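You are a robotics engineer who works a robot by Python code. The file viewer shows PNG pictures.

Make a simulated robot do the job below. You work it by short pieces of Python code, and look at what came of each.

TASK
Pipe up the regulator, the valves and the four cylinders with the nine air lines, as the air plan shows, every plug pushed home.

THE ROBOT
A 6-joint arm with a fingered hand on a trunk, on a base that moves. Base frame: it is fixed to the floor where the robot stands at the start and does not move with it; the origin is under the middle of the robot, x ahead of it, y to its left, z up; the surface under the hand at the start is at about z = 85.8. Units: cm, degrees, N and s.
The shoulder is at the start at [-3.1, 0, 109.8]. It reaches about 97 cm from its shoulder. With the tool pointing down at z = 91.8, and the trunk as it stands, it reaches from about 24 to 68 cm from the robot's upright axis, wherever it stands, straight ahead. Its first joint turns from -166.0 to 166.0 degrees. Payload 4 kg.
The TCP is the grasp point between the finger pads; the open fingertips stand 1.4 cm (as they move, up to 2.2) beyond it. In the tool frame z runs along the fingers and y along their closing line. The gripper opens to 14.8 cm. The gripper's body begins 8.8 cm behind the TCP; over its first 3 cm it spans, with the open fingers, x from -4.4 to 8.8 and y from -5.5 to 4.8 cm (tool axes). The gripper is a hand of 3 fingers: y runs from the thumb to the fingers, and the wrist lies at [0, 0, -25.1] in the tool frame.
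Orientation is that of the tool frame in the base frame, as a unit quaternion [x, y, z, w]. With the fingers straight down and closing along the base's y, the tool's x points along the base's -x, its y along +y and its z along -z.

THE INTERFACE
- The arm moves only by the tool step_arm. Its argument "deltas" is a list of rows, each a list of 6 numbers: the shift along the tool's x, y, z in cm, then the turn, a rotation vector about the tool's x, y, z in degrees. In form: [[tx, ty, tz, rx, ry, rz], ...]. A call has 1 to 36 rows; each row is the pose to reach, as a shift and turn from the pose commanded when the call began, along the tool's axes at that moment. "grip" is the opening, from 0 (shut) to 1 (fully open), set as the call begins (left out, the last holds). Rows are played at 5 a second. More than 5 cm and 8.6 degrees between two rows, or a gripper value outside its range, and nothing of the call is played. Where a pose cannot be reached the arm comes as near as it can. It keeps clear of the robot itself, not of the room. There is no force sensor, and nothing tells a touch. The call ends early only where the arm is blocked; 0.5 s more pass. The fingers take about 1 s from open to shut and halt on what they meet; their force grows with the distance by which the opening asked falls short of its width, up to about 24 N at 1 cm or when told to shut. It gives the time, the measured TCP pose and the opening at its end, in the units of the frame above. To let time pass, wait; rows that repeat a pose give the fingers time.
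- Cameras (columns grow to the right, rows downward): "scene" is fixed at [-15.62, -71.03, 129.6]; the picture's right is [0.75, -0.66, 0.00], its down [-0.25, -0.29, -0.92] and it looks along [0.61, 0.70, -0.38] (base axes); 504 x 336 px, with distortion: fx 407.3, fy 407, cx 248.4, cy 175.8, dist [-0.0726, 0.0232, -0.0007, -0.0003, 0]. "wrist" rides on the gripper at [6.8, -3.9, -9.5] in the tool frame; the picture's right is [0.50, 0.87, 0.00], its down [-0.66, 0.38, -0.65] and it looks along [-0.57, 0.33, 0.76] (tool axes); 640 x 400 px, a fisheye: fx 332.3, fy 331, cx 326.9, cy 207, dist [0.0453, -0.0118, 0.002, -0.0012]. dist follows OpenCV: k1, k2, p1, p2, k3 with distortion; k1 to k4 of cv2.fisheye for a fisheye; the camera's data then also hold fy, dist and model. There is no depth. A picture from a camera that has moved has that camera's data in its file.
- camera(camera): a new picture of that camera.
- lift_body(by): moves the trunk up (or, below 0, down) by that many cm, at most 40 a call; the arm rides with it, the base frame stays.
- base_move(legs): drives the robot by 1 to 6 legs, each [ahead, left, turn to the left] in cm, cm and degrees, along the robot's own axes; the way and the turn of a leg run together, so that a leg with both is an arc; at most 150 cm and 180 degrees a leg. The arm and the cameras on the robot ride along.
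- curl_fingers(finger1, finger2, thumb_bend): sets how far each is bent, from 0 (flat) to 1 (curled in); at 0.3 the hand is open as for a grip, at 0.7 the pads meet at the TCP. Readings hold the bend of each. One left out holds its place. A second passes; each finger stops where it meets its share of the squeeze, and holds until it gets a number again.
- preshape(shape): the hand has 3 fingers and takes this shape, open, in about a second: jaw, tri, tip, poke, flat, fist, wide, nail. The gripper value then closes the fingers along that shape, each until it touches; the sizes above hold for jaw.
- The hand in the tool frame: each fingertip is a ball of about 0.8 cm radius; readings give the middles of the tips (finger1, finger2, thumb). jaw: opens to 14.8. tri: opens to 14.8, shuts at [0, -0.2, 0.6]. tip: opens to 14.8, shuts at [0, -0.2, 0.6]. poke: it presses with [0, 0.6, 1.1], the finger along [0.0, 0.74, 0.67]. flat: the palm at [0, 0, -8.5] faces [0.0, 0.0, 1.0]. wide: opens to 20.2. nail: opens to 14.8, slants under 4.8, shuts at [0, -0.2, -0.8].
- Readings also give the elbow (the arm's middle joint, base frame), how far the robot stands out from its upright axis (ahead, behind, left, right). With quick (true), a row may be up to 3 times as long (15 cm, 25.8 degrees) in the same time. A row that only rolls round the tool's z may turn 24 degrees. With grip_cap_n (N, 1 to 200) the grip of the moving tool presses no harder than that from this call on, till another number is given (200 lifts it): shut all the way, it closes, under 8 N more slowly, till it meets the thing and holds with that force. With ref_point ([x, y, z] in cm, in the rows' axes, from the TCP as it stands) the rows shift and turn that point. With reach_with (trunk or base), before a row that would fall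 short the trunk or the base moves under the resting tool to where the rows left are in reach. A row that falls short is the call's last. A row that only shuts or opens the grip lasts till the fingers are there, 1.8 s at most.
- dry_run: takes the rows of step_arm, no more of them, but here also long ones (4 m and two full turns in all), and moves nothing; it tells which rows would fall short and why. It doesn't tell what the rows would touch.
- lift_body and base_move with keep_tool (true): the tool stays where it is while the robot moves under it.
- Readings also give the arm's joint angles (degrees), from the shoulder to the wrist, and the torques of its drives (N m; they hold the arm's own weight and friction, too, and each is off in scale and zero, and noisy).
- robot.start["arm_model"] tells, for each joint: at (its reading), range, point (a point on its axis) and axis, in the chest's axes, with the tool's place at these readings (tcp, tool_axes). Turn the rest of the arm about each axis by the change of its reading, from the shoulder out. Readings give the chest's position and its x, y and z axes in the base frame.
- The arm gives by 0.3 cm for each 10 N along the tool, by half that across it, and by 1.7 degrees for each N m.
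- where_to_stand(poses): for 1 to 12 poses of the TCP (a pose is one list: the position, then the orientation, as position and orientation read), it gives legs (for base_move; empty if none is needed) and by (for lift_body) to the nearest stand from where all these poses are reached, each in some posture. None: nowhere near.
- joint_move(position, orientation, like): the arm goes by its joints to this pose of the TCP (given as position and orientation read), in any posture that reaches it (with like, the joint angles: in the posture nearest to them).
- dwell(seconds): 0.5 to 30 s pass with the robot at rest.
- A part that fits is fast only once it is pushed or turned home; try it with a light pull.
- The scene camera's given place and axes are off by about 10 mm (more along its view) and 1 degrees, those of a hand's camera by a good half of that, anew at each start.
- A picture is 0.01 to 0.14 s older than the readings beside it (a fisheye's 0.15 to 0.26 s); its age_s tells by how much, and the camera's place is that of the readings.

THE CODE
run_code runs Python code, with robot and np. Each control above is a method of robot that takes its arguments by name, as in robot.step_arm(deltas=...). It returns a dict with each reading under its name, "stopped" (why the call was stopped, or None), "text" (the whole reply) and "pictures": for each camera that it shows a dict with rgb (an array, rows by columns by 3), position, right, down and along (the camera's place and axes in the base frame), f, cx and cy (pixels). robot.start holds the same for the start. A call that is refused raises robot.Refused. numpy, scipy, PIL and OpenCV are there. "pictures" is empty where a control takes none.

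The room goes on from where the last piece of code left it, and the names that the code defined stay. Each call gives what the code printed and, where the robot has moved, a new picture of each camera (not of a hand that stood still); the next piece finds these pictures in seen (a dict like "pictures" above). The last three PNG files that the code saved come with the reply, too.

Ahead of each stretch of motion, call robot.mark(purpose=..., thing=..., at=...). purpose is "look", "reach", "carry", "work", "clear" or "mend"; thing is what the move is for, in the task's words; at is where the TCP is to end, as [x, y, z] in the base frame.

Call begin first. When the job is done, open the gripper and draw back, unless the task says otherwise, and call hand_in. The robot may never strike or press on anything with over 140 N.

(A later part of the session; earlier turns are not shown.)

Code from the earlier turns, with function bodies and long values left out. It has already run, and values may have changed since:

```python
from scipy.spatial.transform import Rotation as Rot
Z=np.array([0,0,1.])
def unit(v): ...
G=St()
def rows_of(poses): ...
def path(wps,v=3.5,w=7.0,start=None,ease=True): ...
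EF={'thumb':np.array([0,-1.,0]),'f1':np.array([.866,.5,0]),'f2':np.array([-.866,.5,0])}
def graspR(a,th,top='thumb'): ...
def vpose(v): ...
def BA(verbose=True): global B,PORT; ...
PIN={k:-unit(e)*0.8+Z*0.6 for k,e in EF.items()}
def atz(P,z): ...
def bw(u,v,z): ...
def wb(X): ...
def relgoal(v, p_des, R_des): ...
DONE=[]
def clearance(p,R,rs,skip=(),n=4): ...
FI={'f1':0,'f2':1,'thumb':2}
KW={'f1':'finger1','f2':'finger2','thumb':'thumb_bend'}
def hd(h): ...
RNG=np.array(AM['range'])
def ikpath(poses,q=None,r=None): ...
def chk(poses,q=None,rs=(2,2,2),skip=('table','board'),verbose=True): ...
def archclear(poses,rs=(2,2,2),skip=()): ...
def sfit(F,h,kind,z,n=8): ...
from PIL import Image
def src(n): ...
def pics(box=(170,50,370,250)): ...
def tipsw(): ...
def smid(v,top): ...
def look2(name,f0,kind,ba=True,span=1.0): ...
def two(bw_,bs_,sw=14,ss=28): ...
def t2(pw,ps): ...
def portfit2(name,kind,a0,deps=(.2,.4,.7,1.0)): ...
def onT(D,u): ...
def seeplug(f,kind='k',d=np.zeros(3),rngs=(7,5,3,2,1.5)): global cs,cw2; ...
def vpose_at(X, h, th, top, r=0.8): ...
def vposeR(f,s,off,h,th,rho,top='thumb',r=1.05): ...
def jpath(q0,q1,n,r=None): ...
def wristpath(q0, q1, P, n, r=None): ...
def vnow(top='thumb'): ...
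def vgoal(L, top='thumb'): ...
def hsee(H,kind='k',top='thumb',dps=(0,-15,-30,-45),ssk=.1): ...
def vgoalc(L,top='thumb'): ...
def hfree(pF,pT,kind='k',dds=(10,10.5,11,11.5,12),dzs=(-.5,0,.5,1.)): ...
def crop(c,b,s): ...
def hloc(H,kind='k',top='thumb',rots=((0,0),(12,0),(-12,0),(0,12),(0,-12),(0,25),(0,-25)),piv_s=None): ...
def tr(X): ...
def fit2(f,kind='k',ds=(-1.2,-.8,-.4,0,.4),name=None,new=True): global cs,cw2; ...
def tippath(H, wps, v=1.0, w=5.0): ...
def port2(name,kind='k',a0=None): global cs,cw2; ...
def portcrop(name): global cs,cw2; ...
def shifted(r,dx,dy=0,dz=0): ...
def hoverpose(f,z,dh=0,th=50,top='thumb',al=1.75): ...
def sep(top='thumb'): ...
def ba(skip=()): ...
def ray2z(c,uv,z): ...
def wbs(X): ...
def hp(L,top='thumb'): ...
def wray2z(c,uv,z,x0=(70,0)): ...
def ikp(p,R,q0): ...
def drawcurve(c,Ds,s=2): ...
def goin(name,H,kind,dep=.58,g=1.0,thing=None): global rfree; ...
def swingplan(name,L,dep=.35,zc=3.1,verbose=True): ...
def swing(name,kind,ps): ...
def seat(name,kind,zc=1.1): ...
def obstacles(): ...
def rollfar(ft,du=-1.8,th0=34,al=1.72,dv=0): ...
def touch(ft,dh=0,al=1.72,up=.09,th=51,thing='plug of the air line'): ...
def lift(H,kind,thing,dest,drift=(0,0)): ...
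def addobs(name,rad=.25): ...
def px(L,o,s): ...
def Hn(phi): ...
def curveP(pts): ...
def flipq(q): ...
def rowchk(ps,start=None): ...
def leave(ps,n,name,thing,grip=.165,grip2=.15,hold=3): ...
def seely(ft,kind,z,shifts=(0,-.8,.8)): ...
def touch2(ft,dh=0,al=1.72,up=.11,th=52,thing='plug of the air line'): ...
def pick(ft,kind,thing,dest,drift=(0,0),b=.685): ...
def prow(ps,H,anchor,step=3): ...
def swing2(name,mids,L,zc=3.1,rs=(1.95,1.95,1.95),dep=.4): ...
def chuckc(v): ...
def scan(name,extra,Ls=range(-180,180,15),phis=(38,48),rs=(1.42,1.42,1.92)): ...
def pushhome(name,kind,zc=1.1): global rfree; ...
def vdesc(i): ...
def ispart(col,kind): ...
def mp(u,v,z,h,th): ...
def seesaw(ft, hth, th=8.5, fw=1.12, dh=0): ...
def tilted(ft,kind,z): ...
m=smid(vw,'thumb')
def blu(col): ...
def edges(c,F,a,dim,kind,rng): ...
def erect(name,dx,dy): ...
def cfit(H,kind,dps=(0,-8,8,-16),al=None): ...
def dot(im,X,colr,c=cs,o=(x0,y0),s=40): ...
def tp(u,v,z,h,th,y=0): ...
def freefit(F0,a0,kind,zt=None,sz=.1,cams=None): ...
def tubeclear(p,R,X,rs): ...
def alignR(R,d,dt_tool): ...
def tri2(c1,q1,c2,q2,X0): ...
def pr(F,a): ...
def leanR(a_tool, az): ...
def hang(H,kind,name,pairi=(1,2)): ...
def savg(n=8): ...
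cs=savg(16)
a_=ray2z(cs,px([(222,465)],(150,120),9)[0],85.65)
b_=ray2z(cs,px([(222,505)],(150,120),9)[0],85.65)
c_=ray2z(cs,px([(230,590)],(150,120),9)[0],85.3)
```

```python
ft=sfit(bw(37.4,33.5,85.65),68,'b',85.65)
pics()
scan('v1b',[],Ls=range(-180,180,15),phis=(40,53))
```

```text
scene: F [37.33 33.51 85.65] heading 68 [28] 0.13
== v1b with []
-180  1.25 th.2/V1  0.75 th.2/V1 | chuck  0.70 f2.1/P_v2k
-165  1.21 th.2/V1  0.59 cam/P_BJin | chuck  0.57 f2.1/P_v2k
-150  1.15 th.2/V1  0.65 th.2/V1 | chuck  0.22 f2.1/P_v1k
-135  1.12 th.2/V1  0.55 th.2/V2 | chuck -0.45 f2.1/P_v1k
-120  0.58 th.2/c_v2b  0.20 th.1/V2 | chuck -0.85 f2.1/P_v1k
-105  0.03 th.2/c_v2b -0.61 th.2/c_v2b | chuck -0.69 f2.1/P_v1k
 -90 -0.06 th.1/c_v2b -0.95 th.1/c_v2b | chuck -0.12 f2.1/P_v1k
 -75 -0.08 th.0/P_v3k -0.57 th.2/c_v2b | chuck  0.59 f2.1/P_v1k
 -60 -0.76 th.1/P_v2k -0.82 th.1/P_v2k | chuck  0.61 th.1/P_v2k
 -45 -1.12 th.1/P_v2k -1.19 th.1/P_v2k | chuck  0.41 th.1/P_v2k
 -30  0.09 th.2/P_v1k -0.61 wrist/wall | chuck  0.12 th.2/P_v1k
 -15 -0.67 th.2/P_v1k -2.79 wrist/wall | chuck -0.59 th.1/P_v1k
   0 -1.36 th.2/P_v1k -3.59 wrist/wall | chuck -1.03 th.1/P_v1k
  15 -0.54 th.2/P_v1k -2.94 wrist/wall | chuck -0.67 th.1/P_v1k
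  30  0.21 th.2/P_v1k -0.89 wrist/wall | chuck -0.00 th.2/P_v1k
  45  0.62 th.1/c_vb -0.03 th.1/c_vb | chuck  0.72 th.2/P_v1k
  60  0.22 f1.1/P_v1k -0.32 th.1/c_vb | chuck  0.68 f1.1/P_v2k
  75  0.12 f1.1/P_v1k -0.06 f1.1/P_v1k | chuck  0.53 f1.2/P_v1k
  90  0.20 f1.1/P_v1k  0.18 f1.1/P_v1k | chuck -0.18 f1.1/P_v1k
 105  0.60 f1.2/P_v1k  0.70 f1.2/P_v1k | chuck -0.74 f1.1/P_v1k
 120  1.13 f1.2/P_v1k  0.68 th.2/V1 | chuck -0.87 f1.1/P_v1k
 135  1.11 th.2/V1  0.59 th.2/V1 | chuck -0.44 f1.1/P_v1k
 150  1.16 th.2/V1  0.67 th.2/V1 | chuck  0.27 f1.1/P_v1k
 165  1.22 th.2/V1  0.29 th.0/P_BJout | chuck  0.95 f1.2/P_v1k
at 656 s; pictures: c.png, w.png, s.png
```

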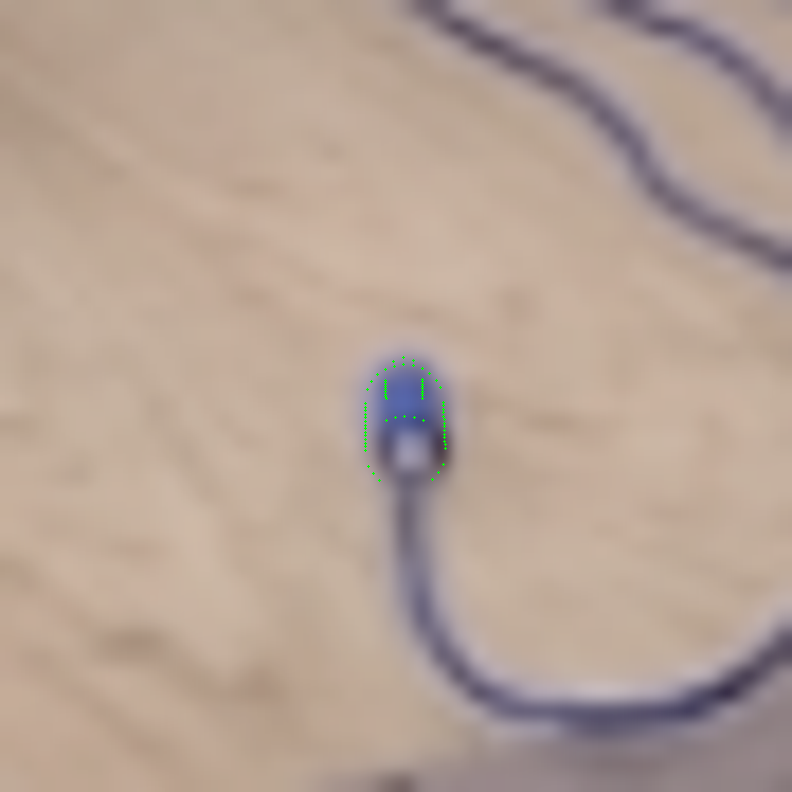

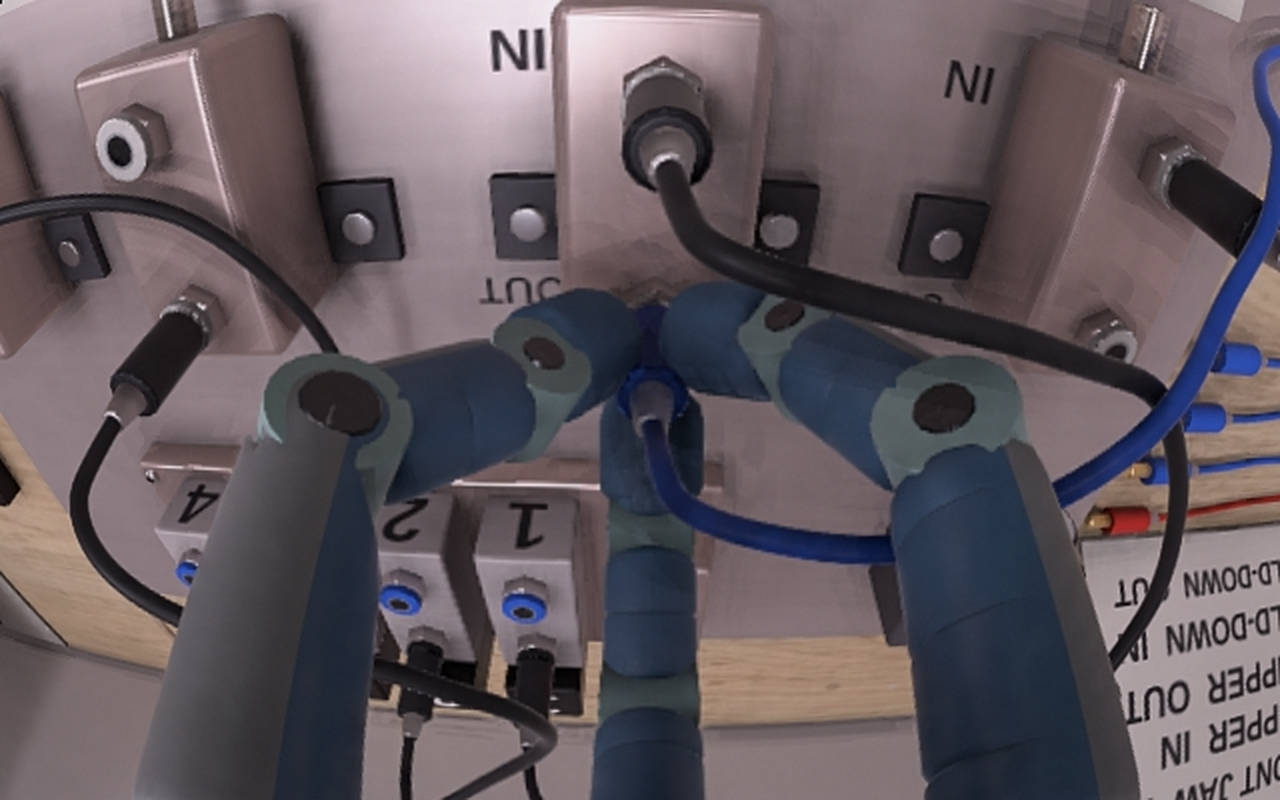

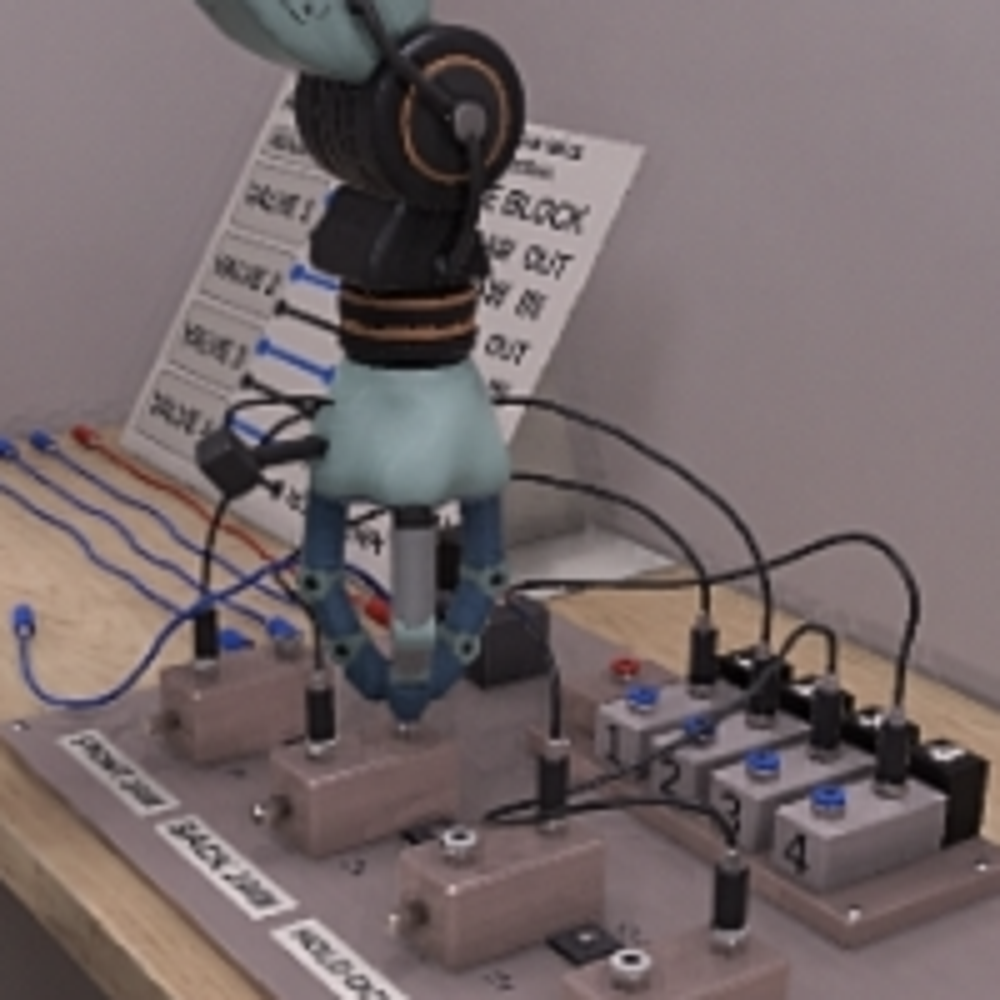

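```python
print(len(G.views))
for i,v in enumerate(G.views):
    if i>=len(G.views)-135:
        R=v['R']; e=wb(R.apply([0,-1,0])); z=wb(R.apply([0,0,1]))
        print(i,v['tag'],np.round(wb(v['p']),1),np.round(v['r']['joint angles']).astype(int).tolist(),'th-az %.0f lean %.0f to %.0f'%(np.degrees(np.arctan2(e[1],e[0])),np.degrees(np.arccos(-z[2])),np.degrees(np.arctan2(-z[1],-z[0]))))
```

```text
22, 16, 0, 138, 90, 51, -156] th-az -117 lean 49 to -116
233 enter [37.5  9.7 93.2] [22, 18, 0, 138, 92, 50, -159] th-az -117 lean 49 to -116
234 press [37.4  9.6 92.8] [22, 18, 0, 139, 92, 51, -160] th-az -117 lean 49 to -116
235 swing [38.  10.8 93.8] [-6, 13, 0, 118, -2, 40, -46] th-az -117 lean 0 to -180
236 push [37.9 10.7 92.6] [-6, 14, 0, 119, -1, 38, -46] th-az -117 lean 0 to -162
237 pull [37.9 10.8 92.8] [-6, 14, 0, 119, -2, 38, -46] th-az -117 lean 0 to 18
238 hover [39.6 45.3 89.2] [-21, 39, 0, 100, -98, -42, -135] th-az 96 lean 50 to -84
239 settle [39.2 44.6 86.8] [-20, 43, 0, 99, -98, -45, -140] th-az 99 lean 52 to -81
240 pinch [39.2 44.7 86.8] [-20, 43, 0, 98, -98, -46, -140] th-az 99 lean 52 to -81
241 settle [38.8 44.6 87.1] [-20, 42, 0, 100, -98, -45, -140] th-az 99 lean 52 to -81
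242 settle [38.7 44.9 87. ] [-20, 42, 0, 98, -100, -45, -137] th-az 99 lean 50 to -79
243 pinch [38.8 44.8 87. ] [-20, 43, 0, 98, -100, -45, -137] th-az 98 lean 51 to -79
244 settle [38.8 44.9 87. ] [-20, 43, 0, 98, -101, -45, -137] th-az 99 lean 51 to -79
245 settle [38.8 44.9 86.8] [-20, 43, 0, 98, -100, -45, -137] th-az 98 lean 51 to -80
246 pinch [38.7 44.9 86.6] [-20, 43, 0, 98, -100, -45, -137] th-az 98 lean 51 to -79
247 lift [39.  44.2 89.4] [-20, 40, 0, 99, -103, -46, -134] th-az 99 lean 51 to -79
248 down [36.1 44.2 87. ] [-22, 39, 0, 107, -90, -41, -146] th-az 96 lean 50 to -84
249 open [36.7 44.4 87.2] [-22, 39, 0, 106, -91, -41, -144] th-az 96 lean 50 to -84
250 settle [36.9 44.4 87.2] [-21, 42, 0, 99, -104, -47, -139] th-az 106 lean 51 to -74
251 settle [36.9 44.4 87.2] [-21, 42, 0, 99, -104, -47, -139] th-az 106 lean 50 to -74
252 settle [36.9 44.8 86.9] [-21, 42, 0, 98, -104, -47, -139] th-az 106 lean 50 to -74
253 settle [36.9 44.8 86.9] [-21, 42, 0, 98, -104, -47, -139] th-az 106 lean 51 to -74
254 pinch [36.9 44.8 86.8] [-21, 43, 0, 98, -104, -47, -139] th-az 106 lean 51 to -74
255 lift [37.3 44.1 89.3] [-20, 40, 0, 99, -106, -48, -136] th-az 106 lean 51 to -74
256 carry [ 56.4  -2.9 112.6] [7, 26, 0, 64, -13, 81, -89] th-az -86 lean 14 to 93
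257 hover [56.3 -9.5 95.3] [34, 30, 0, 105, 77, 46, -121] th-az -145 lean 46 to -140
258 servo [56.  -9.2 94.1] [34, 30, 0, 105, 76, 45, -120] th-az -146 lean 44 to -140
259 enter [55.9 -9.3 93.3] [34, 31, 0, 105, 78, 44, -122] th-az -146 lean 44 to -140
260 swing [57.  -8.3 93.9] [18, 36, 0, 77, 3, 58, -70] th-az -120 lean 0 to -100
261 push [56.8 -8.4 93.3] [18, 36, 0, 77, 3, 57, -70] th-az -120 lean 1 to -172
262 pull [56.8 -8.5 93.7] [18, 36, 0, 78, 4, 58, -70] th-az -120 lean 0 to -134
263 push [56.8 -8.5 93. ] [18, 36, 0, 78, 4, 56, -70] th-az -120 lean 1 to -164
264 push [56.8 -8.5 92.9] [18, 36, 0, 78, 4, 56, -70] th-az -120 lean 1 to -167
265 pull [56.7 -8.5 93. ] [18, 36, 0, 78, 4, 57, -70] th-az -120 lean 0 to -134
266 rise [ 52.7  -2.3 114.2] [9, 22, 0, 68, -6, 85, -68] th-az -110 lean 8 to 68
267 hover [42.5 22.5 88.7] [-26, 37, 0, 91, -25, 61, -39] th-az -90 lean 22 to 90
268 roll [40.5 23.8 87.4] [-36, 52, 0, 77, -38, 86, -28] th-az -88 lean 50 to 93
269 settle [41.1 23.8 87. ] [-35, 55, 0, 73, -38, 89, -28] th-az -89 lean 51 to 90
270 pinch [41.1 23.7 86.9] [-35, 55, 0, 73, -38, 89, -28] th-az -89 lean 51 to 90
271 lift [40.8 23.9 89.6] [-36, 52, 0, 74, -38, 91, -29] th-az -89 lean 51 to 90
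272 hover [42.2 -1.7 95.1] [35, 22, 0, 120, 64, 58, -145] th-az -108 lean 45 to -111
273 hover [35.5 15.8 90.3] [-32, 40, 0, 96, -36, 81, -22] th-az -95 lean 50 to 85
274 settle [35.2 15.1 87.7] [-30, 44, 0, 95, -35, 80, -19] th-az -99 lean 51 to 81
275 pinch [35.2 15.1 87.7] [-30, 44, 0, 95, -35, 80, -19] th-az -99 lean 51 to 81
276 lift [34.6 15.4 90.1] [-31, 41, 0, 96, -34, 82, -19] th-az -99 lean 51 to 81
277 carry [33.1  6.3 99.3] [-20, 13, 0, 117, -32, 68, -34] th-az -97 lean 34 to 82
278 carry [ 39.2  -3.8 102. ] [32, 8, 0, 117, 39, 58, -121] th-az -106 lean 28 to -106
279 hover [34.3 -6.6 89.4] [15, 14, 0, 129, -7, 29, -86] th-az -94 lean 6 to 86
280 settle [34.2 -6.1 87.6] [7, 19, 0, 127, -30, 33, -49] th-az -102 lean 17 to 78
281 pinch [34.2 -6.1 87.8] [7, 19, 0, 127, -29, 33, -50] th-az -102 lean 17 to 78
282 slide [ 31.6 -10.6  87.7] [-6, 28, 0, 135, -73, 53, -10] th-az -85 lean 50 to 95
283 hover [32.4 -5.8 88.4] [5, 18, 0, 128, -30, 38, -40] th-az -110 lean 21 to 69
284 settle [32.3 -5.9 87.7] [5, 19, 0, 128, -31, 37, -39] th-az -109 lean 21 to 71
285 pinch [32.3 -5.9 87.7] [5, 19, 0, 128, -31, 37, -39] th-az -109 lean 21 to 71
286 open [32.3 -5.9 87.7] [5, 19, 0, 128, -31, 37, -39] th-az -109 lean 21 to 71
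287 seesaw [32.1 -6.3 87.6] [13, 16, 0, 132, -15, 27, -65] th-az -106 lean 9 to 74
288 seesaw [32.1 -6.3 87.5] [12, 16, 0, 132, -20, 28, -59] th-az -106 lean 11 to 74
289 pinch [32.2 -6.2 87.6] [12, 16, 0, 132, -19, 28, -59] th-az -106 lean 11 to 75
290 lift [31.9 -6.8 90. ] [13, 12, 0, 131, -17, 31, -62] th-az -106 lean 11 to 74
291 lean [ 31.4 -10.6  88.3] [-4, 25, 0, 135, -70, 50, -15] th-az -86 lean 46 to 93
292 thumb [ 31.4 -10.6  88.3] [-4, 25, 0, 135, -70, 49, -15] th-az -86 lean 46 to 93
293 thumb [ 31.4 -10.6  88.3] [-4, 25, 0, 135, -70, 49, -15] th-az -86 lean 46 to 93
294 carry [ 35.8  -8.1 102.9] [26, 2, 0, 118, 12, 53, -104] th-az -100 lean 6 to -102
295 hover [42.4 -1.7 95.4] [38, 29, 0, 115, 65, 70, -148] th-az -112 lean 56 to -105
296 servo [42.3 -1.9 94.2] [37, 30, 0, 113, 62, 69, -145] th-az -112 lean 53 to -102
297 enter [42.  -1.8 93.4] [37, 31, 0, 114, 63, 69, -146] th-az -112 lean 53 to -102
298 press [42.  -1.9 93.2] [37, 31, 0, 114, 63, 69, -146] th-az -112 lean 53 to -102
299 thumb [42.  -1.9 93.2] [37, 31, 0, 114, 63, 69, -146] th-az -112 lean 53 to -102
code498:6: RuntimeWarning: invalid value encountered in arccos
  print(i,v['tag'],np.round(wb(v['p']),1),np.round(v['r']['joint angles']).astype(int).tolist(),'th-az %.0f lean %.0f to %.0f'%(np.degrees(np.arctan2(e[1],e[0])),np.degrees(np.arccos(-z[2])),np.degrees(np.arctan2(-z[1],-z[0]))))
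300 swing [42.6 -0.5 94. ] [10, 17, 0, 112, 2, 43, -62] th-az -120 lean nan to -180
301 shift [42.7  0.5 93.8] [9, 17, 0, 112, 2, 42, -60] th-az -120 lean nan to -180
302 erect [42.3 -0.5 93.9] [10, 17, 0, 113, 2, 42, -62] th-az -120 lean nan to -180
303 chuck [42.4 -0.3 94.2] [10, 16, 0, 112, 2, 43, -62] th-az -120 lean nan to -180
304 open [42.4 -0.3 94.2] [10, 16, 0, 112, 2, 43, -62] th-az -120 lean nan to -180
305 around [42.6  0.6 93.7] [8, 17, 0, 112, 2, 42, -75] th-az -105 lean 0 to 42
306 around [42.5  1.1 93.7] [8, 17, 0, 112, 2, 42, -74] th-az -105 lean 0 to 42
307 three [42.5  1.1 93.7] [8, 17, 0, 112, 2, 42, -74] th-az -105 lean 0 to 42
308 around [42.3  4.2 93.4] [12, 15, 0, 118, 29, 36, -94] th-az -112 lean 16 to -111
309 around [42.1  6.7 91.6] [13, 26, 0, 106, 30, 55, -136] th-az -68 lean 25 to -68
310 ring [42.   6.7 91.6] [13, 26, 0, 106, 30, 55, -136] th-az -68 lean 25 to -68
311 ring [42.1  6.7 91.6] [13, 26, 0, 106, 30, 55, -136] th-az -68 lean 25 to -68
312 ring [43.1  6.  91.1] [11, 20, 0, 114, 30, 39, -158] th-az -45 lean 17 to -97
313 ring [44.1  5.3 90.5] [12, 22, 0, 112, 30, 39, -159] th-az -45 lean 17 to -97
314 ring [44.1  5.3 90.5] [11, 22, 0, 112, 30, 39, -159] th-az -45 lean 17 to -97
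315 lift [44.4  2.9 97.6] [16, 24, 0, 97, 23, 67, -151] th-az -47 lean 23 to -61
316 hover [42.7 -0.6 98. ] [23, 31, 0, 90, 27, 83, -115] th-az -97 lean 38 to -55
317 servo [42.5 -0.2 97.2] [22, 28, 0, 94, 25, 76, -106] th-az -102 lean 31 to -55
318 enter [42.5 -0.1 96.6] [21, 28, 0, 94, 25, 75, -106] th-az -102 lean 31 to -55
319 enter2 [42.4 -0.2 96.2] [21, 28, 0, 94, 25, 75, -107] th-az -102 lean 31 to -55
320 upright [42.4 -0.4 96.2] [10, 14, 0, 111, 2, 46, -63] th-az -118 lean 0 to 54
321 slide [42.6 -0.5 94.9] [10, 16, 0, 112, 2, 44, -63] th-az -118 lean 0 to 36
322 down [42.7 -0.3 93.6] [10, 17, 0, 112, 2, 42, -63] th-az -118 lean 0 to 36
323 push [42.6 -0.5 92.9] [10, 18, 0, 113, 2, 40, -64] th-az -118 lean 0 to -171
324 pull [42.4 -0.5 93. ] [10, 17, 0, 113, 2, 41, -64] th-az -118 lean 0 to 36
at 656 s; pictures: none, as the robot has not moved
```

```python
for i,v in enumerate(G.views):
    if v['tag'] in ('pinch','lift','thumb','three') :
        R=v['R']; e=wb(R.apply([0,-1,0])); z=wb(R.apply([0,0,1]))
        print(i,v['tag'],np.round(wb(v['p']),1),np.round(v['r']['joint angles'])[4:].astype(int).tolist(),'r',np.round(np.hypot(*v['tips'][:,:2].T),2),np.round(v['tips'][:,2],2),'lean %.0f'%(np.degrees(np.arccos(min(1,-z[2])))))
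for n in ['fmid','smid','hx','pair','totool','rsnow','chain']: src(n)
print(EF,FI,KW)
```

```text
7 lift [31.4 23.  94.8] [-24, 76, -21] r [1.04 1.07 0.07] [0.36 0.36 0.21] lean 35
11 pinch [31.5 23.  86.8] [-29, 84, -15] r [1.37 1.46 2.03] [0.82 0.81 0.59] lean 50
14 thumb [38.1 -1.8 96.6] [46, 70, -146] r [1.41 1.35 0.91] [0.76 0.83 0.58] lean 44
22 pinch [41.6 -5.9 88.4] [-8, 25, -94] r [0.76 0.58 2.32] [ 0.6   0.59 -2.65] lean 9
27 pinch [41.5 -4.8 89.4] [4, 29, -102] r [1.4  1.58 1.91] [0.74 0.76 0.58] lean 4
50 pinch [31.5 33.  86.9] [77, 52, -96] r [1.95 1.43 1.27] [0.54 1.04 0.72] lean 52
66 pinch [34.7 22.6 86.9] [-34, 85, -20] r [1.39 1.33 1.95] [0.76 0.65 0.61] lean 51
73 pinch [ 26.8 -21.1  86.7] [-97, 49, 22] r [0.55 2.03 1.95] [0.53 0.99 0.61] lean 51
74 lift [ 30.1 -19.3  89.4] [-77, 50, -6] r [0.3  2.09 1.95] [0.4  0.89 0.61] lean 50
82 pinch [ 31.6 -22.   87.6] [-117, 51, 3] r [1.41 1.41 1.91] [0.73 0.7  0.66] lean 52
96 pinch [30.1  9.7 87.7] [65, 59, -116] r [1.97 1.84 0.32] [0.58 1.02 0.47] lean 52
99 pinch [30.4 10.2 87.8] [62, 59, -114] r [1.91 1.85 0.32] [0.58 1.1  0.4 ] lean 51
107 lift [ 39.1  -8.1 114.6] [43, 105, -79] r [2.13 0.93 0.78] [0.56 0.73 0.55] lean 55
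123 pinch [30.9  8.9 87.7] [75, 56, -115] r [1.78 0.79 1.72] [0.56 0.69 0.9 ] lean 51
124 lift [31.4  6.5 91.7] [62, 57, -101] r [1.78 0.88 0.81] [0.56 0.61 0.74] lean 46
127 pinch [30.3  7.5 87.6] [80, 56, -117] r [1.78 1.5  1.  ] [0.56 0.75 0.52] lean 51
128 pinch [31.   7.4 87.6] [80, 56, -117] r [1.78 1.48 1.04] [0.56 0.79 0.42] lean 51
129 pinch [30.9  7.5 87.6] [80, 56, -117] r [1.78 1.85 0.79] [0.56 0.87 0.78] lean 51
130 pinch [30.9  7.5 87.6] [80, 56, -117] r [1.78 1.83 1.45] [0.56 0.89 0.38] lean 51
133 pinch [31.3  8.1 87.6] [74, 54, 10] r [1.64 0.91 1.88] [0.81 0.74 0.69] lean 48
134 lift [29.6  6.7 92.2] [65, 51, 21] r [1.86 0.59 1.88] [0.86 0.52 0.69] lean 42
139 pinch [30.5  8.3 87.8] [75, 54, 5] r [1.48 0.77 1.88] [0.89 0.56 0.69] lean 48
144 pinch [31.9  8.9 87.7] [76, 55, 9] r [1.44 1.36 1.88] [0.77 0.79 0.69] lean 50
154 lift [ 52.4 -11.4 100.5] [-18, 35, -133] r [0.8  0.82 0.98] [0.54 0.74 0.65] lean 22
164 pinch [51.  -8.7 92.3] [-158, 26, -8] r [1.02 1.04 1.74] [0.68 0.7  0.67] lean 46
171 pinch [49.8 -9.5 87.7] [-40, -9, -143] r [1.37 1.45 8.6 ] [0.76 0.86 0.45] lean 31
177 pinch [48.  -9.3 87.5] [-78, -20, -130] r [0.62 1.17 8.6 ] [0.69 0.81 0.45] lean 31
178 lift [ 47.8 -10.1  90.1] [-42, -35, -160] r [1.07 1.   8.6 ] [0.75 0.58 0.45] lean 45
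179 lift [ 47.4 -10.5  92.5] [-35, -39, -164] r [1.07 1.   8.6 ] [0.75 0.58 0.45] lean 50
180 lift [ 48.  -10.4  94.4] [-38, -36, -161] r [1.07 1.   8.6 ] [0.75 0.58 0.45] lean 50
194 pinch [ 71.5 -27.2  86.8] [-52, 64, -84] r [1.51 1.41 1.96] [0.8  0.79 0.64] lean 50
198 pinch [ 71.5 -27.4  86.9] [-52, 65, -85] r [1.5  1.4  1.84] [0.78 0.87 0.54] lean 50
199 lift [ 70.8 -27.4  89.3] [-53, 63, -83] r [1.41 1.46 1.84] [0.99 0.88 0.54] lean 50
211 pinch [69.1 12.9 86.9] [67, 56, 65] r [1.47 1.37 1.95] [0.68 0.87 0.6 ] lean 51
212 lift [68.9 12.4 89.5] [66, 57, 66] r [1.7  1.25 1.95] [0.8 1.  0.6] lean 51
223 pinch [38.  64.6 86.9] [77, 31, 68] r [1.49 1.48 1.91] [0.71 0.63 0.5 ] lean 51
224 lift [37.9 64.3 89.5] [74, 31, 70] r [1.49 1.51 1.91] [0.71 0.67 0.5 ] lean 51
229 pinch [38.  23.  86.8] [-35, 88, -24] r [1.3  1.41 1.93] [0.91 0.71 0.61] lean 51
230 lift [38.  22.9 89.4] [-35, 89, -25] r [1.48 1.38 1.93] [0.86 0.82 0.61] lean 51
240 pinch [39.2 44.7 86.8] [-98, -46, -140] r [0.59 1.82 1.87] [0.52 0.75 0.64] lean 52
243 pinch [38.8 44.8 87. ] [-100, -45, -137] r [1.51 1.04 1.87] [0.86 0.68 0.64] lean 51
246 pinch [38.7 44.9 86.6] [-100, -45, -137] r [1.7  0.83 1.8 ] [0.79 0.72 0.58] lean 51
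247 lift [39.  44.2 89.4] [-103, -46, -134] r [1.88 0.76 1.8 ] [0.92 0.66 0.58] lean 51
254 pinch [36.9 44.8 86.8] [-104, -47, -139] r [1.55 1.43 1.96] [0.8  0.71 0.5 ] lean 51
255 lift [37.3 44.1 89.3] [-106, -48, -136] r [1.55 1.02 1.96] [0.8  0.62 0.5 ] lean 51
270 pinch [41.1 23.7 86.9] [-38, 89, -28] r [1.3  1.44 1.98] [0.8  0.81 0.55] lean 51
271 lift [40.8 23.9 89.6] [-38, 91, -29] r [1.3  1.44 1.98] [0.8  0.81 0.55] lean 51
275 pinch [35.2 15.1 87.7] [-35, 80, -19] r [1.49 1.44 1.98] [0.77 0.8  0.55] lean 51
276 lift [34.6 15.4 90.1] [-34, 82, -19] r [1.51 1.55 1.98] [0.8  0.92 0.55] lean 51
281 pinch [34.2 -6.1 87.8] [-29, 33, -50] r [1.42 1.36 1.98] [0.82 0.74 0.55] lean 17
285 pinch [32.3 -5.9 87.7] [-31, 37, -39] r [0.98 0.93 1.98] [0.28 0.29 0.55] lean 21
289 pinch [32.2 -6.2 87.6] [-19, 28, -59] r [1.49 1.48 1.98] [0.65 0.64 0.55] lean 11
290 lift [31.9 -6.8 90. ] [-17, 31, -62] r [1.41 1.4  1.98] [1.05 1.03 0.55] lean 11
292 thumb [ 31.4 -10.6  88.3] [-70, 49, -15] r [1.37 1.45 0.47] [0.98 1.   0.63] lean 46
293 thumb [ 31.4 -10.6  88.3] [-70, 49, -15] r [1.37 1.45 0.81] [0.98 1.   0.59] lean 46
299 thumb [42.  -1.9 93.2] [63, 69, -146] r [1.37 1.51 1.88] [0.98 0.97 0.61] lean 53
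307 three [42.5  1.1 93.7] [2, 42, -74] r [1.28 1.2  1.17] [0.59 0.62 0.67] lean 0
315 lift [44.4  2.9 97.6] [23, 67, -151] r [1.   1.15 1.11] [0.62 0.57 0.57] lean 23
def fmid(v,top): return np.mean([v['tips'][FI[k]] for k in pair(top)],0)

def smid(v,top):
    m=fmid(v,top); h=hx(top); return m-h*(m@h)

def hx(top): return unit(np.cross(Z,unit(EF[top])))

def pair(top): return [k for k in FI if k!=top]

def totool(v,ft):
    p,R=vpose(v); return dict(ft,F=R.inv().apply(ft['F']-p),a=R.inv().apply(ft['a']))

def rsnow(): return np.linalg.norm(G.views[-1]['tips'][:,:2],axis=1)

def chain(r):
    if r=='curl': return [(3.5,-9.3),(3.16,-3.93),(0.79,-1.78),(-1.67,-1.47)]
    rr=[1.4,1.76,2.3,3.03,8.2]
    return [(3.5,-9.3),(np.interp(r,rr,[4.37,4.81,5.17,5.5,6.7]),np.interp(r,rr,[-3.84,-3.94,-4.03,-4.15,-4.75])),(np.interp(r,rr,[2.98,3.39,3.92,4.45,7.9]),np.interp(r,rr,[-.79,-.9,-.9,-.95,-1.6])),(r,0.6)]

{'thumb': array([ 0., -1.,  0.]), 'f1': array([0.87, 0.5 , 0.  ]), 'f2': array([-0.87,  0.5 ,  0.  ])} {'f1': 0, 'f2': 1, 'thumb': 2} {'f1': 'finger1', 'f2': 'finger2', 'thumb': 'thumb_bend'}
at 656 s; pictures: none, as the robot has not moved
```

```python
def gR(h,th,ro=0): return Rot.from_rotvec(hd(h)*np.radians(ro))*graspR(hd(h),th)
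print(wb(gR(68,10,7).apply([0,0,1])),wb(gR(68,10,0).apply([0,0,1])))
q0=np.array([-30,30,0,95,0,45,130.])
for th,ro in [(11,0),(11,5),(11,7),(11,9),(22,0),(22,4),(30,0),(46,0)]:
    R=gR(68,th,ro); p=ft['F']+hd(68)*1.12+Z*.8-R.apply([0,-2,.6]); q=ikp(p,R,q0); print(th,ro,np.round(q,1),np.round(flipq(q)))
```

```text
[-0.05  0.21 -0.98] [ 0.07  0.16 -0.98]
11 0 [-27.9  28.2   0.  109.8   3.6  24.6 145.7   0. ] [ -28.   28.    0.  110. -176.  -25.  -34.]
11 5 [-25.7  29.4   0.  107.4  12.9  29.3 136.3   0. ] [ -26.   29.    0.  107. -167.  -29.  -44.]
11 7 [-24.8  29.9   0.  106.4  15.8  31.3 133.4   0. ] [ -25.   30.    0.  106. -164.  -31.  -47.]
11 9 [-24.   30.5   0.  105.3  18.4  33.4 130.9   0. ] [ -24.   30.    0.  105. -162.  -33.  -49.]
22 0 [-24.6  26.6   0.  117.8  43.4  12.6 104.    0. ] [ -25.   27.    0.  118. -137.  -13.  -76.]
22 4 [-22.9  27.4   0.  116.   45.2  17.6 102.4   0. ] [ -23.   27.    0.  116. -135.  -18.  -78.]
30 0 [-22.   26.8   0.  122.7  98.7  14.5  46.8   0. ] [ -22.   27.    0.  123.  -81.  -14. -133.]
46 0 [-16.8  31.3   0.  129.4 131.3  36.6   8.8   0. ] [ -17.   31.    0.  129.  -49.  -37. -171.]
at 656 s; pictures: none, as the robot has not moved
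```

```python
Fg=bw(37.0,32.7,85.65); hh=68
Rh=gR(hh,15,8); ph=Fg+hd(hh)*1.0+Z*2.9-Rh.apply([0,-2,.6])
qh=flipq(ikp(ph,Rh,q0)); print(np.round(qh))
p1=G.p.copy(); p1=atz(p1,PORT['BJout'][2]+2.35); R1=G.R
pa=p1+bw(0,0,10)
ps0=[(p1,R1)]*2+path([(pa,R1)],v=2.6,start=(p1,R1),ease=False)
qa=ikpath(ps0)[-1][:7]; print(np.round(qa))
pts=[pa,bw(42,1.5,110),bw(39,9,113),bw(36,21,108),bw(36,29,97),ph]
ps1=wristpath(qa,qh,curveP(pts),27)
ps=ps0+ps1; rowchk(ps); Q=chk(ps); print(archclear(ps[8:])[:3])
for j in range(0,len(ps),3): print(j,np.round(wb(ps[j][0]),1),np.round(wb(ps[j][1].apply([0,0,1])),2),np.round(Q[j,:7]),clearance(*ps[j],(2,2,2),('table','board'),1),archclear([ps[j]])[0])
```

```text
[ -23.   26.    0.  111. -156.  -30.  -56.]
[ 10.   8.   0. 107.   2.  56. -63.]
max row 2.5 cm 9.2 deg
rows 33 end q [ -23.   26.    0.  111. -156.  -30.  -56.] min margin [140.  63.  99.   6.   8.  59. 108.] min q6 1 max step 8 err 0.02 clear ((0.36, 'f2.2', 'P_BJout'), 0)
[(3.0, 'f2.2', 'K1', 0), (7.2, 'f2.2', 'K2', 0), (9.7, 'th.2', 'K4', 0)]
0 [42.4 -0.5 93.1] [-0. -0. -1.] [ 10.  17.   0. 113.   2.  41. -64.] [(0.36, 'f2.2', 'P_BJout')] (-0.4, 'f1.0', 'K1', 0)
3 [42.4 -0.5 98.1] [-0. -0. -1.] [ 10.  12.   0. 111.   2.  48. -64.] [(2.97, 'f2.2', 'P_BJout')] (-1.2, 'f1.0', 'K1', 0)
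6 [ 42.4  -0.4 104.5] [ 0.05 -0.04 -1.  ] [  9.   5.   0. 109.  -2.  54. -63.] [(9.01, 'f1.2', 'P_BJout')] (1.1, 'f1.1', 'K1', 0)
9 [ 42.    1.5 109.9] [ 0.33 -0.18 -0.93] [ -1.  -7.   0. 118. -20.  44. -62.] [(14.07, 'f1.2', 'P_BJout')] (3.5, 'f2.2', 'K1', 0)
12 [ 40.    6.3 112.6] [ 0.57 -0.13 -0.81] [-11. -16.   0. 128. -38.  34. -61.] [(16.53, 'f1.2', 'P_FJin')] (6.4, 'f1.2', 'K1', 0)
15 [ 38.2  11.9 112.6] [ 0.69  0.03 -0.72] [-19. -21.   0. 137. -56.  24. -61.] [(15.92, 'f1.2', 'P_FJin')] (9.4, 'f1.2', 'K2', 0)
18 [ 36.7  17.6 110.2] [ 0.69  0.2  -0.7 ] [-23. -18.   0. 141. -74.  14. -60.] [(14.35, 'f1.1', 'P_FJin')] (9.9, 'f1.2', 'K2', 0)
21 [ 35.8  22.2 107. ] [ 0.6   0.34 -0.72] [-23. -13.   0. 141. -92.   5. -59.] [(13.35, 'f1.1', 'P_FJin')] (10.6, 'f1.1', 'K2', 0)
24 [ 35.7  26.  102.4] [ 0.44  0.42 -0.79] [ -22.   -3.    0.  136. -110.   -5.  -58.] [(12.05, 'f1.0', 'P_FJin')] (9.7, 'cam', 'K2', 0)
27 [36. 29. 97.] [ 0.24  0.44 -0.87] [ -21.    8.    0.  128. -129.  -15.  -57.] [(11.36, 'f1.0', 'P_FJin')] (9.8, 'cam', 'K2', 0)
30 [36.4 31.  91.5] [ 0.05  0.36 -0.93] [ -22.   20.    0.  117. -147.  -25.  -56.] [(11.42, 'f1.0', 'FJfoot')] (11.6, 'palm', 'K2', 0)
at 656 s; pictures: none, as the robot has not moved
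```

```python
pts=[pa,bw(42.3,1.5,108.5),bw(40,9,110.5),bw(37,21,106),bw(36.3,29,96.5),ph]
ps1=wristpath(qa,qh,curveP(pts),30); ps=ps0+ps1; rowchk(ps); Q=chk(ps); print(archclear(ps[8:])[:3])
leave(ps,8,'BJout','tail plug of the first blue line')
ft=seely(dict(ft,F=Fg),'b',85.65); pics((130,80,330,280))
```

```text
max row 2.5 cm 8.2 deg
rows 36 end q [ -23.   26.    0.  111. -156.  -30.  -56.] min margin [141.  68.  99.   7.   8.  59. 108.] min q6 1 max step 8 err 0.02 clear ((0.36, 'f2.2', 'P_BJout'), 0)
[(2.2, 'f2.2', 'K1', 0), (6.3, 'f2.2', 'K2', 0), (8.7, 'th.2', 'K4', 0)]
t 663.9 pos [41.28, 25.27, 88.69] err [-0.07  0.1   0.08] rot err [ 0.2   0.33 -0.25] gap 2.16 stopped None
  tips [[1.57, 0.98, 0.63], [-1.69, 0.97, 0.6], [-0.04, -1.89, 0.56]] bend [0.64, 0.64, 0.64] 
  q [-22.6, 26.3, 0.0, 110.1, -155.6, -30.2, -55.5] tau [-0.73, -18.81, 0.08, -4.85, 0.2, 0.03, 0.01]
lying [36.72 33.78 85.67] heading 83.5 phi 72.6 skew -15.6 | along -2.70 up 2.10 side 0.62 n [32] rms 0.39
at 664 s; pictures: scene, wrist, a.png, w.png, s.png
```

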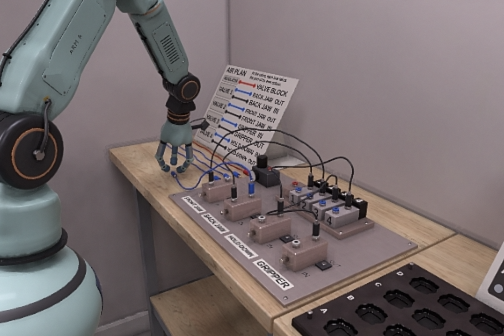

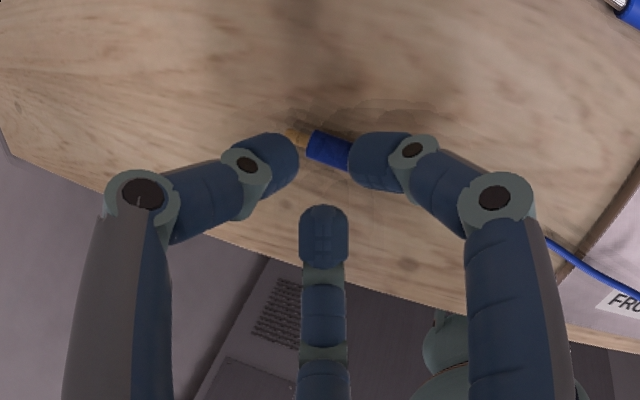

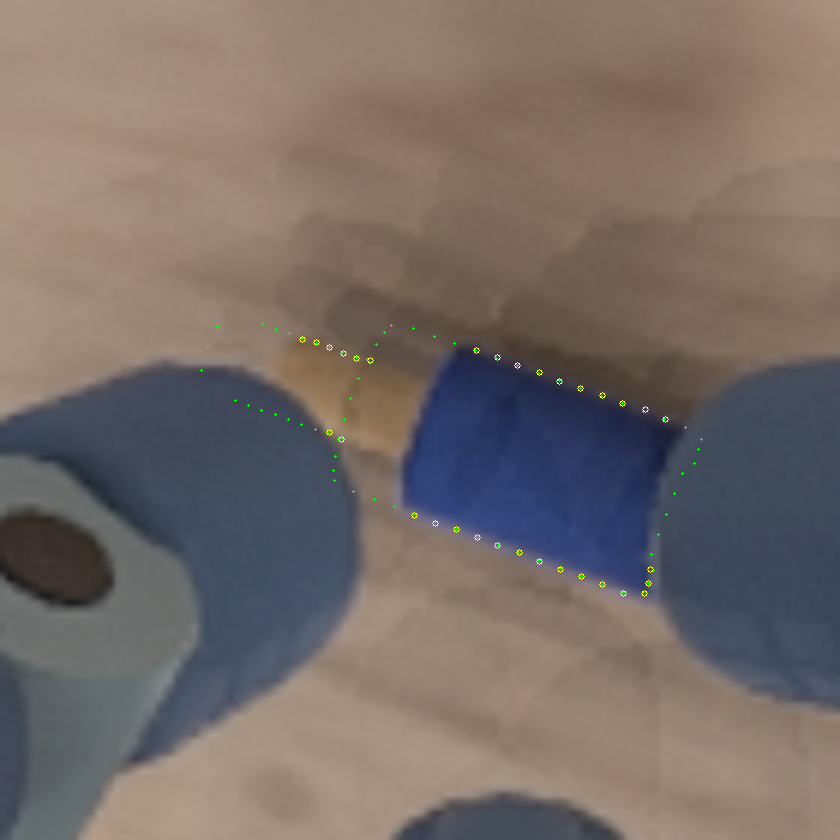

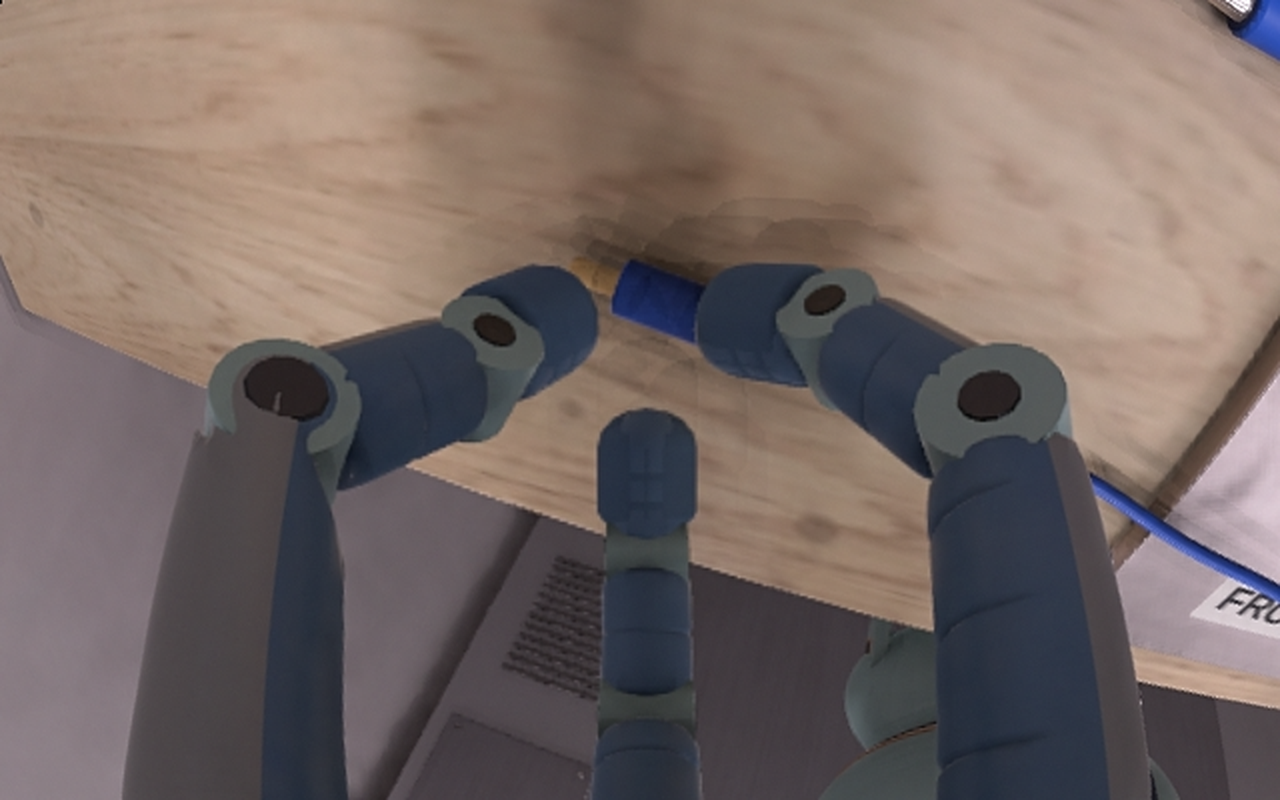

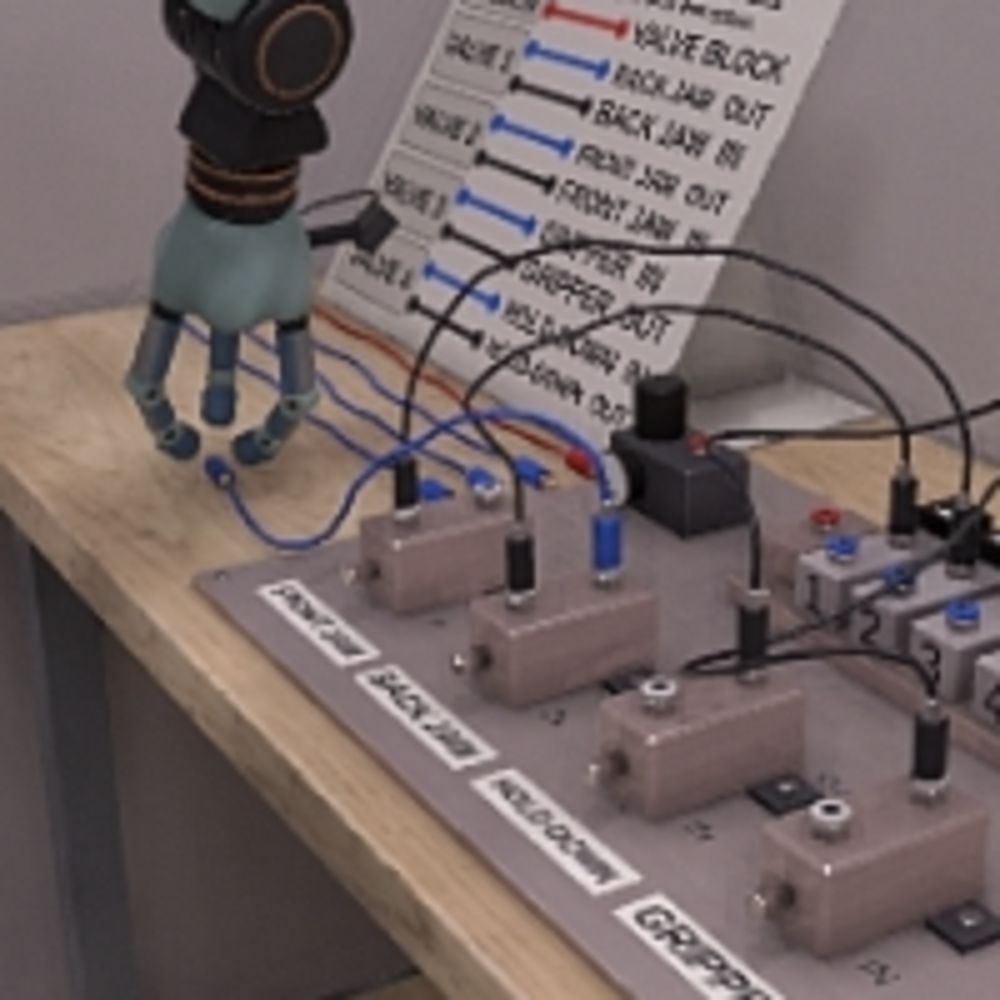

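```python
ft=seely(ft,'b',85.65,shifts=(-.55,-.7,-.4))
def seesaw(ft,hth,th=10.5,fw=1.12,dh=0,ro=0):
    vw=G.views[-1]; a0=unit([ft['a'][0],ft['a'][1],0]); a=Rot.from_euler('z',dh,degrees=True).apply(a0); R=Rot.from_rotvec(a*np.radians(ro))*graspR(a,th); t=np.array(vw['tips'][2]); t[0]=0
    l=np.cross(Z,a0); mid=smid(vw,'thumb'); e=R.apply(mid-t)@l
    return relgoal(vw,ft['F']+a0*fw+Z*hth-R.apply(t)-l*e*.6,R)
for th,ro in [(11,0),(11,3),(11,4),(11,5),(12,4)]:
    p,R=seesaw(ft,.8,th=th,ro=ro); q=ikp(p,R,G.r['joint angles']); vw=G.views[-1]; pm=p+(vpose(vw)[0]-G.p); print(th,ro,np.round(q,1),[np.round(wb(pm+R.apply(t)),2) for t in vw['tips']])
```

```text
lying [36.66 33.29 85.66] heading 83.8 phi 72.3 skew -15.9 | along -2.22 up 2.10 side 0.63 n [47] rms 0.40
11 0 [ -26.7   28.7    0.   109.  -171.4  -27.1  -55.8    0. ] [array([38.05, 31.45, 85.86]), array([34.81, 31.79, 85.86]), array([36.73, 34.41, 86.46])]
11 3 [ -25.7   29.7    0.   106.8 -168.   -30.8  -59.1    0. ] [array([38.03, 31.45, 85.77]), array([34.8 , 31.79, 85.95]), array([36.75, 34.41, 86.46])]
11 4 [ -25.4   30.     0.   106.1 -167.1  -32.1  -60.     0. ] [array([38.03, 31.45, 85.75]), array([34.79, 31.79, 85.98]), array([36.76, 34.41, 86.46])]
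11 5 [ -25.    30.4    0.   105.4 -166.2  -33.3  -60.9    0. ] [array([38.02, 31.46, 85.72]), array([34.79, 31.79, 86.01]), array([36.76, 34.4 , 86.46])]
12 4 [ -25.    29.9    0.   106.8 -165.1  -31.2  -62.2    0. ] [array([38.03, 31.47, 85.7 ]), array([34.79, 31.8 , 85.93]), array([36.76, 34.41, 86.46])]
at 664 s; pictures: a.png
```

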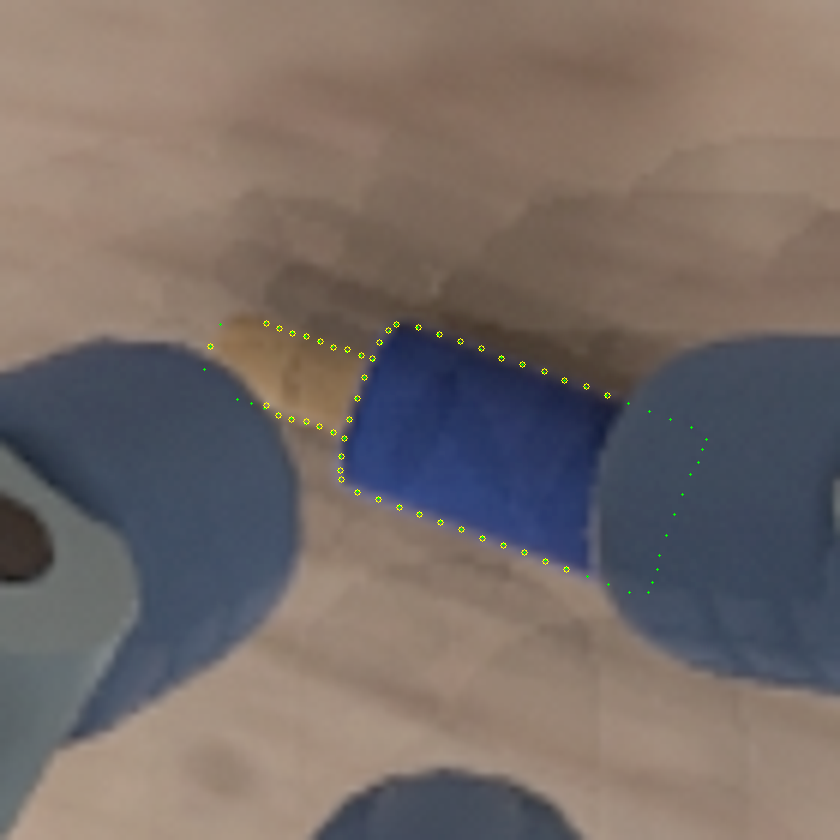

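```python
p,R=seesaw(ft,.8,th=11,ro=2)
r=robot.dry_run(deltas=rows_of(path([(p,R)],v=1,w=3))); print(r['text'])
print(robot.start['text'][:3000])
```

```text
every row is in reach
fingertips at the last pose, as now bent (base frame): [[42.7, 24.6, 85.8], [39.6, 25.4, 85.9], [42.0, 27.7, 86.4]]
time_s: 0.0
position: [34.31, -3.93, 112.1]
orientation: [-0.001, 1.0, 0.0, 0.001]
finger_gap: 14.8
shape: jaw
bend: [0.3, 0.3, 0.3]
fingertips: [[7.16, 4.08, 0.57], [-7.01, 4.09, 0.62], [0.01, -8.21, 0.59]]
joint angles: [6.9, -8.0, 0.0, 112.3, 1.2, 66.9, -97.3]
joint torques: [0.19, -9.61, 0.06, -6.84, -0.1, -0.09, 0.02]
elbow: [1.51, 0.2, 147.39]
trunk travel left (down, up): [-25.0, 6.7]
robot x, y, heading: [0.38, -0.42, -0.1]
stands out: [42.6, 29.3, 33.1, 26.0]
chest position: [-6.0, -0.03, 110.28]
chest axes: [[0.988, 0.0, -0.1541], [0.0, 1.0, 0.0], [0.1541, 0.0, 0.988]]
at 664 s; pictures: scene, wrist
```

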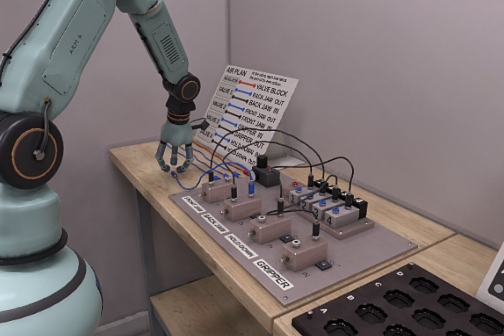

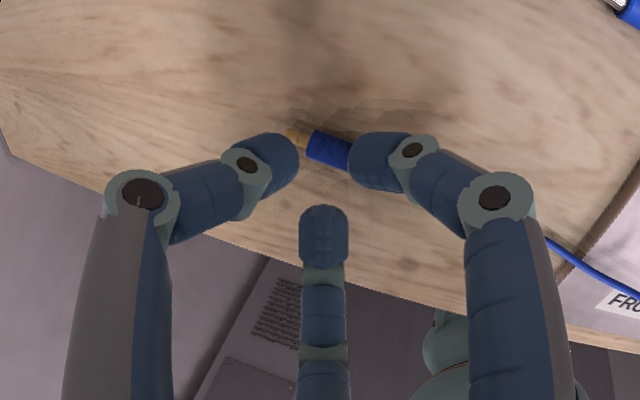

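```python
print(RNG)
for ro in (0,-2,-4,-6,-9):
    p,R=seesaw(ft,.8,th=11,ro=ro); q=ikp(p,R,G.r['joint angles'])
    r=robot.dry_run(deltas=rows_of(path([(p,R)],v=1,w=3))); print(ro,np.round(q[4:7]),r['text'][:600])
```

```text
[[-164.  164.]
 [ -84.  118.]
 [   0.    0.]
 [   2.  147.]
 [-164.  164.]
 [-115.  115.]
 [-172.  172.]]
0 [-171.  -27.  -56.] would fall short: row 8 (row 8: joint 4 at its end (1 is at the shoulder); short by 0.2 cm and 3.0 degrees; another posture of the arm reaches the last pose; with reach_with the robot looks for a place from which the rows are in reach)
fingertips at the last pose, as now bent (base frame): [[42.7, 24.6, 85.8], [39.6, 25.4, 85.8], [42.0, 27.7, 86.4]]
-2 [-174.  -25.  -53.] would fall short: row 7, 8 (row 7: joint 4 at its end (1 is at the shoulder); short by 0.3 cm and 4.0 degrees; another posture of the arm reaches the last pose; with reach_with the robot looks for a place from which the rows are in reach)
fingertips at the last pose, as now bent (base frame): [[42.7, 24.6, 85.9], [39.6, 25.4, 85.8], [41.9, 27.7, 86.4]]
-4 [-178.  -22.  -49.] would fall short: row 6, 7, 8 (row 6: joint 4 at its end (1 is at the shoulder); short by 0.3 cm and 4.0 degrees; another posture of the arm reaches the last pose; with reach_with the robot looks for a place from which the rows are in reach)
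fingertips at the last pose, as now bent (base frame): [[42.7, 24.6, 85.9], [39.6, 25.4, 85.7], [41.9, 27.7, 86.4]]
-6 [-182.  -20.  -45.] would fall short: row 6, 7, 8, 9 (row 6: joint 4 at its end (1 is at the shoulder); short by 0.2 cm and 4.0 degrees; another posture of the arm reaches the last pose; with reach_with the robot looks for a place from which the rows are in reach)
fingertips at the last pose, as now bent (base frame): [[42.8, 24.6, 86.0], [39.6, 25.4, 85.6], [41.9, 27.7, 86.4]]
-9 [-191.  -17.  -36.] would fall short: row 6, 7, 8, 9, 10 (row 6: joint 4 at its end (1 is at the shoulder); short by 0.2 cm and 4.0 degrees; another posture of the arm reaches the last pose; with reach_with the robot looks for a place from which the rows are in reach)
fingertips at the last pose, as now bent (base frame): [[42.8, 24.6, 86.1], [39.6, 25.4, 85.6], [41.9, 27.7, 86.4]]
at 664 s; pictures: scene, wrist
```

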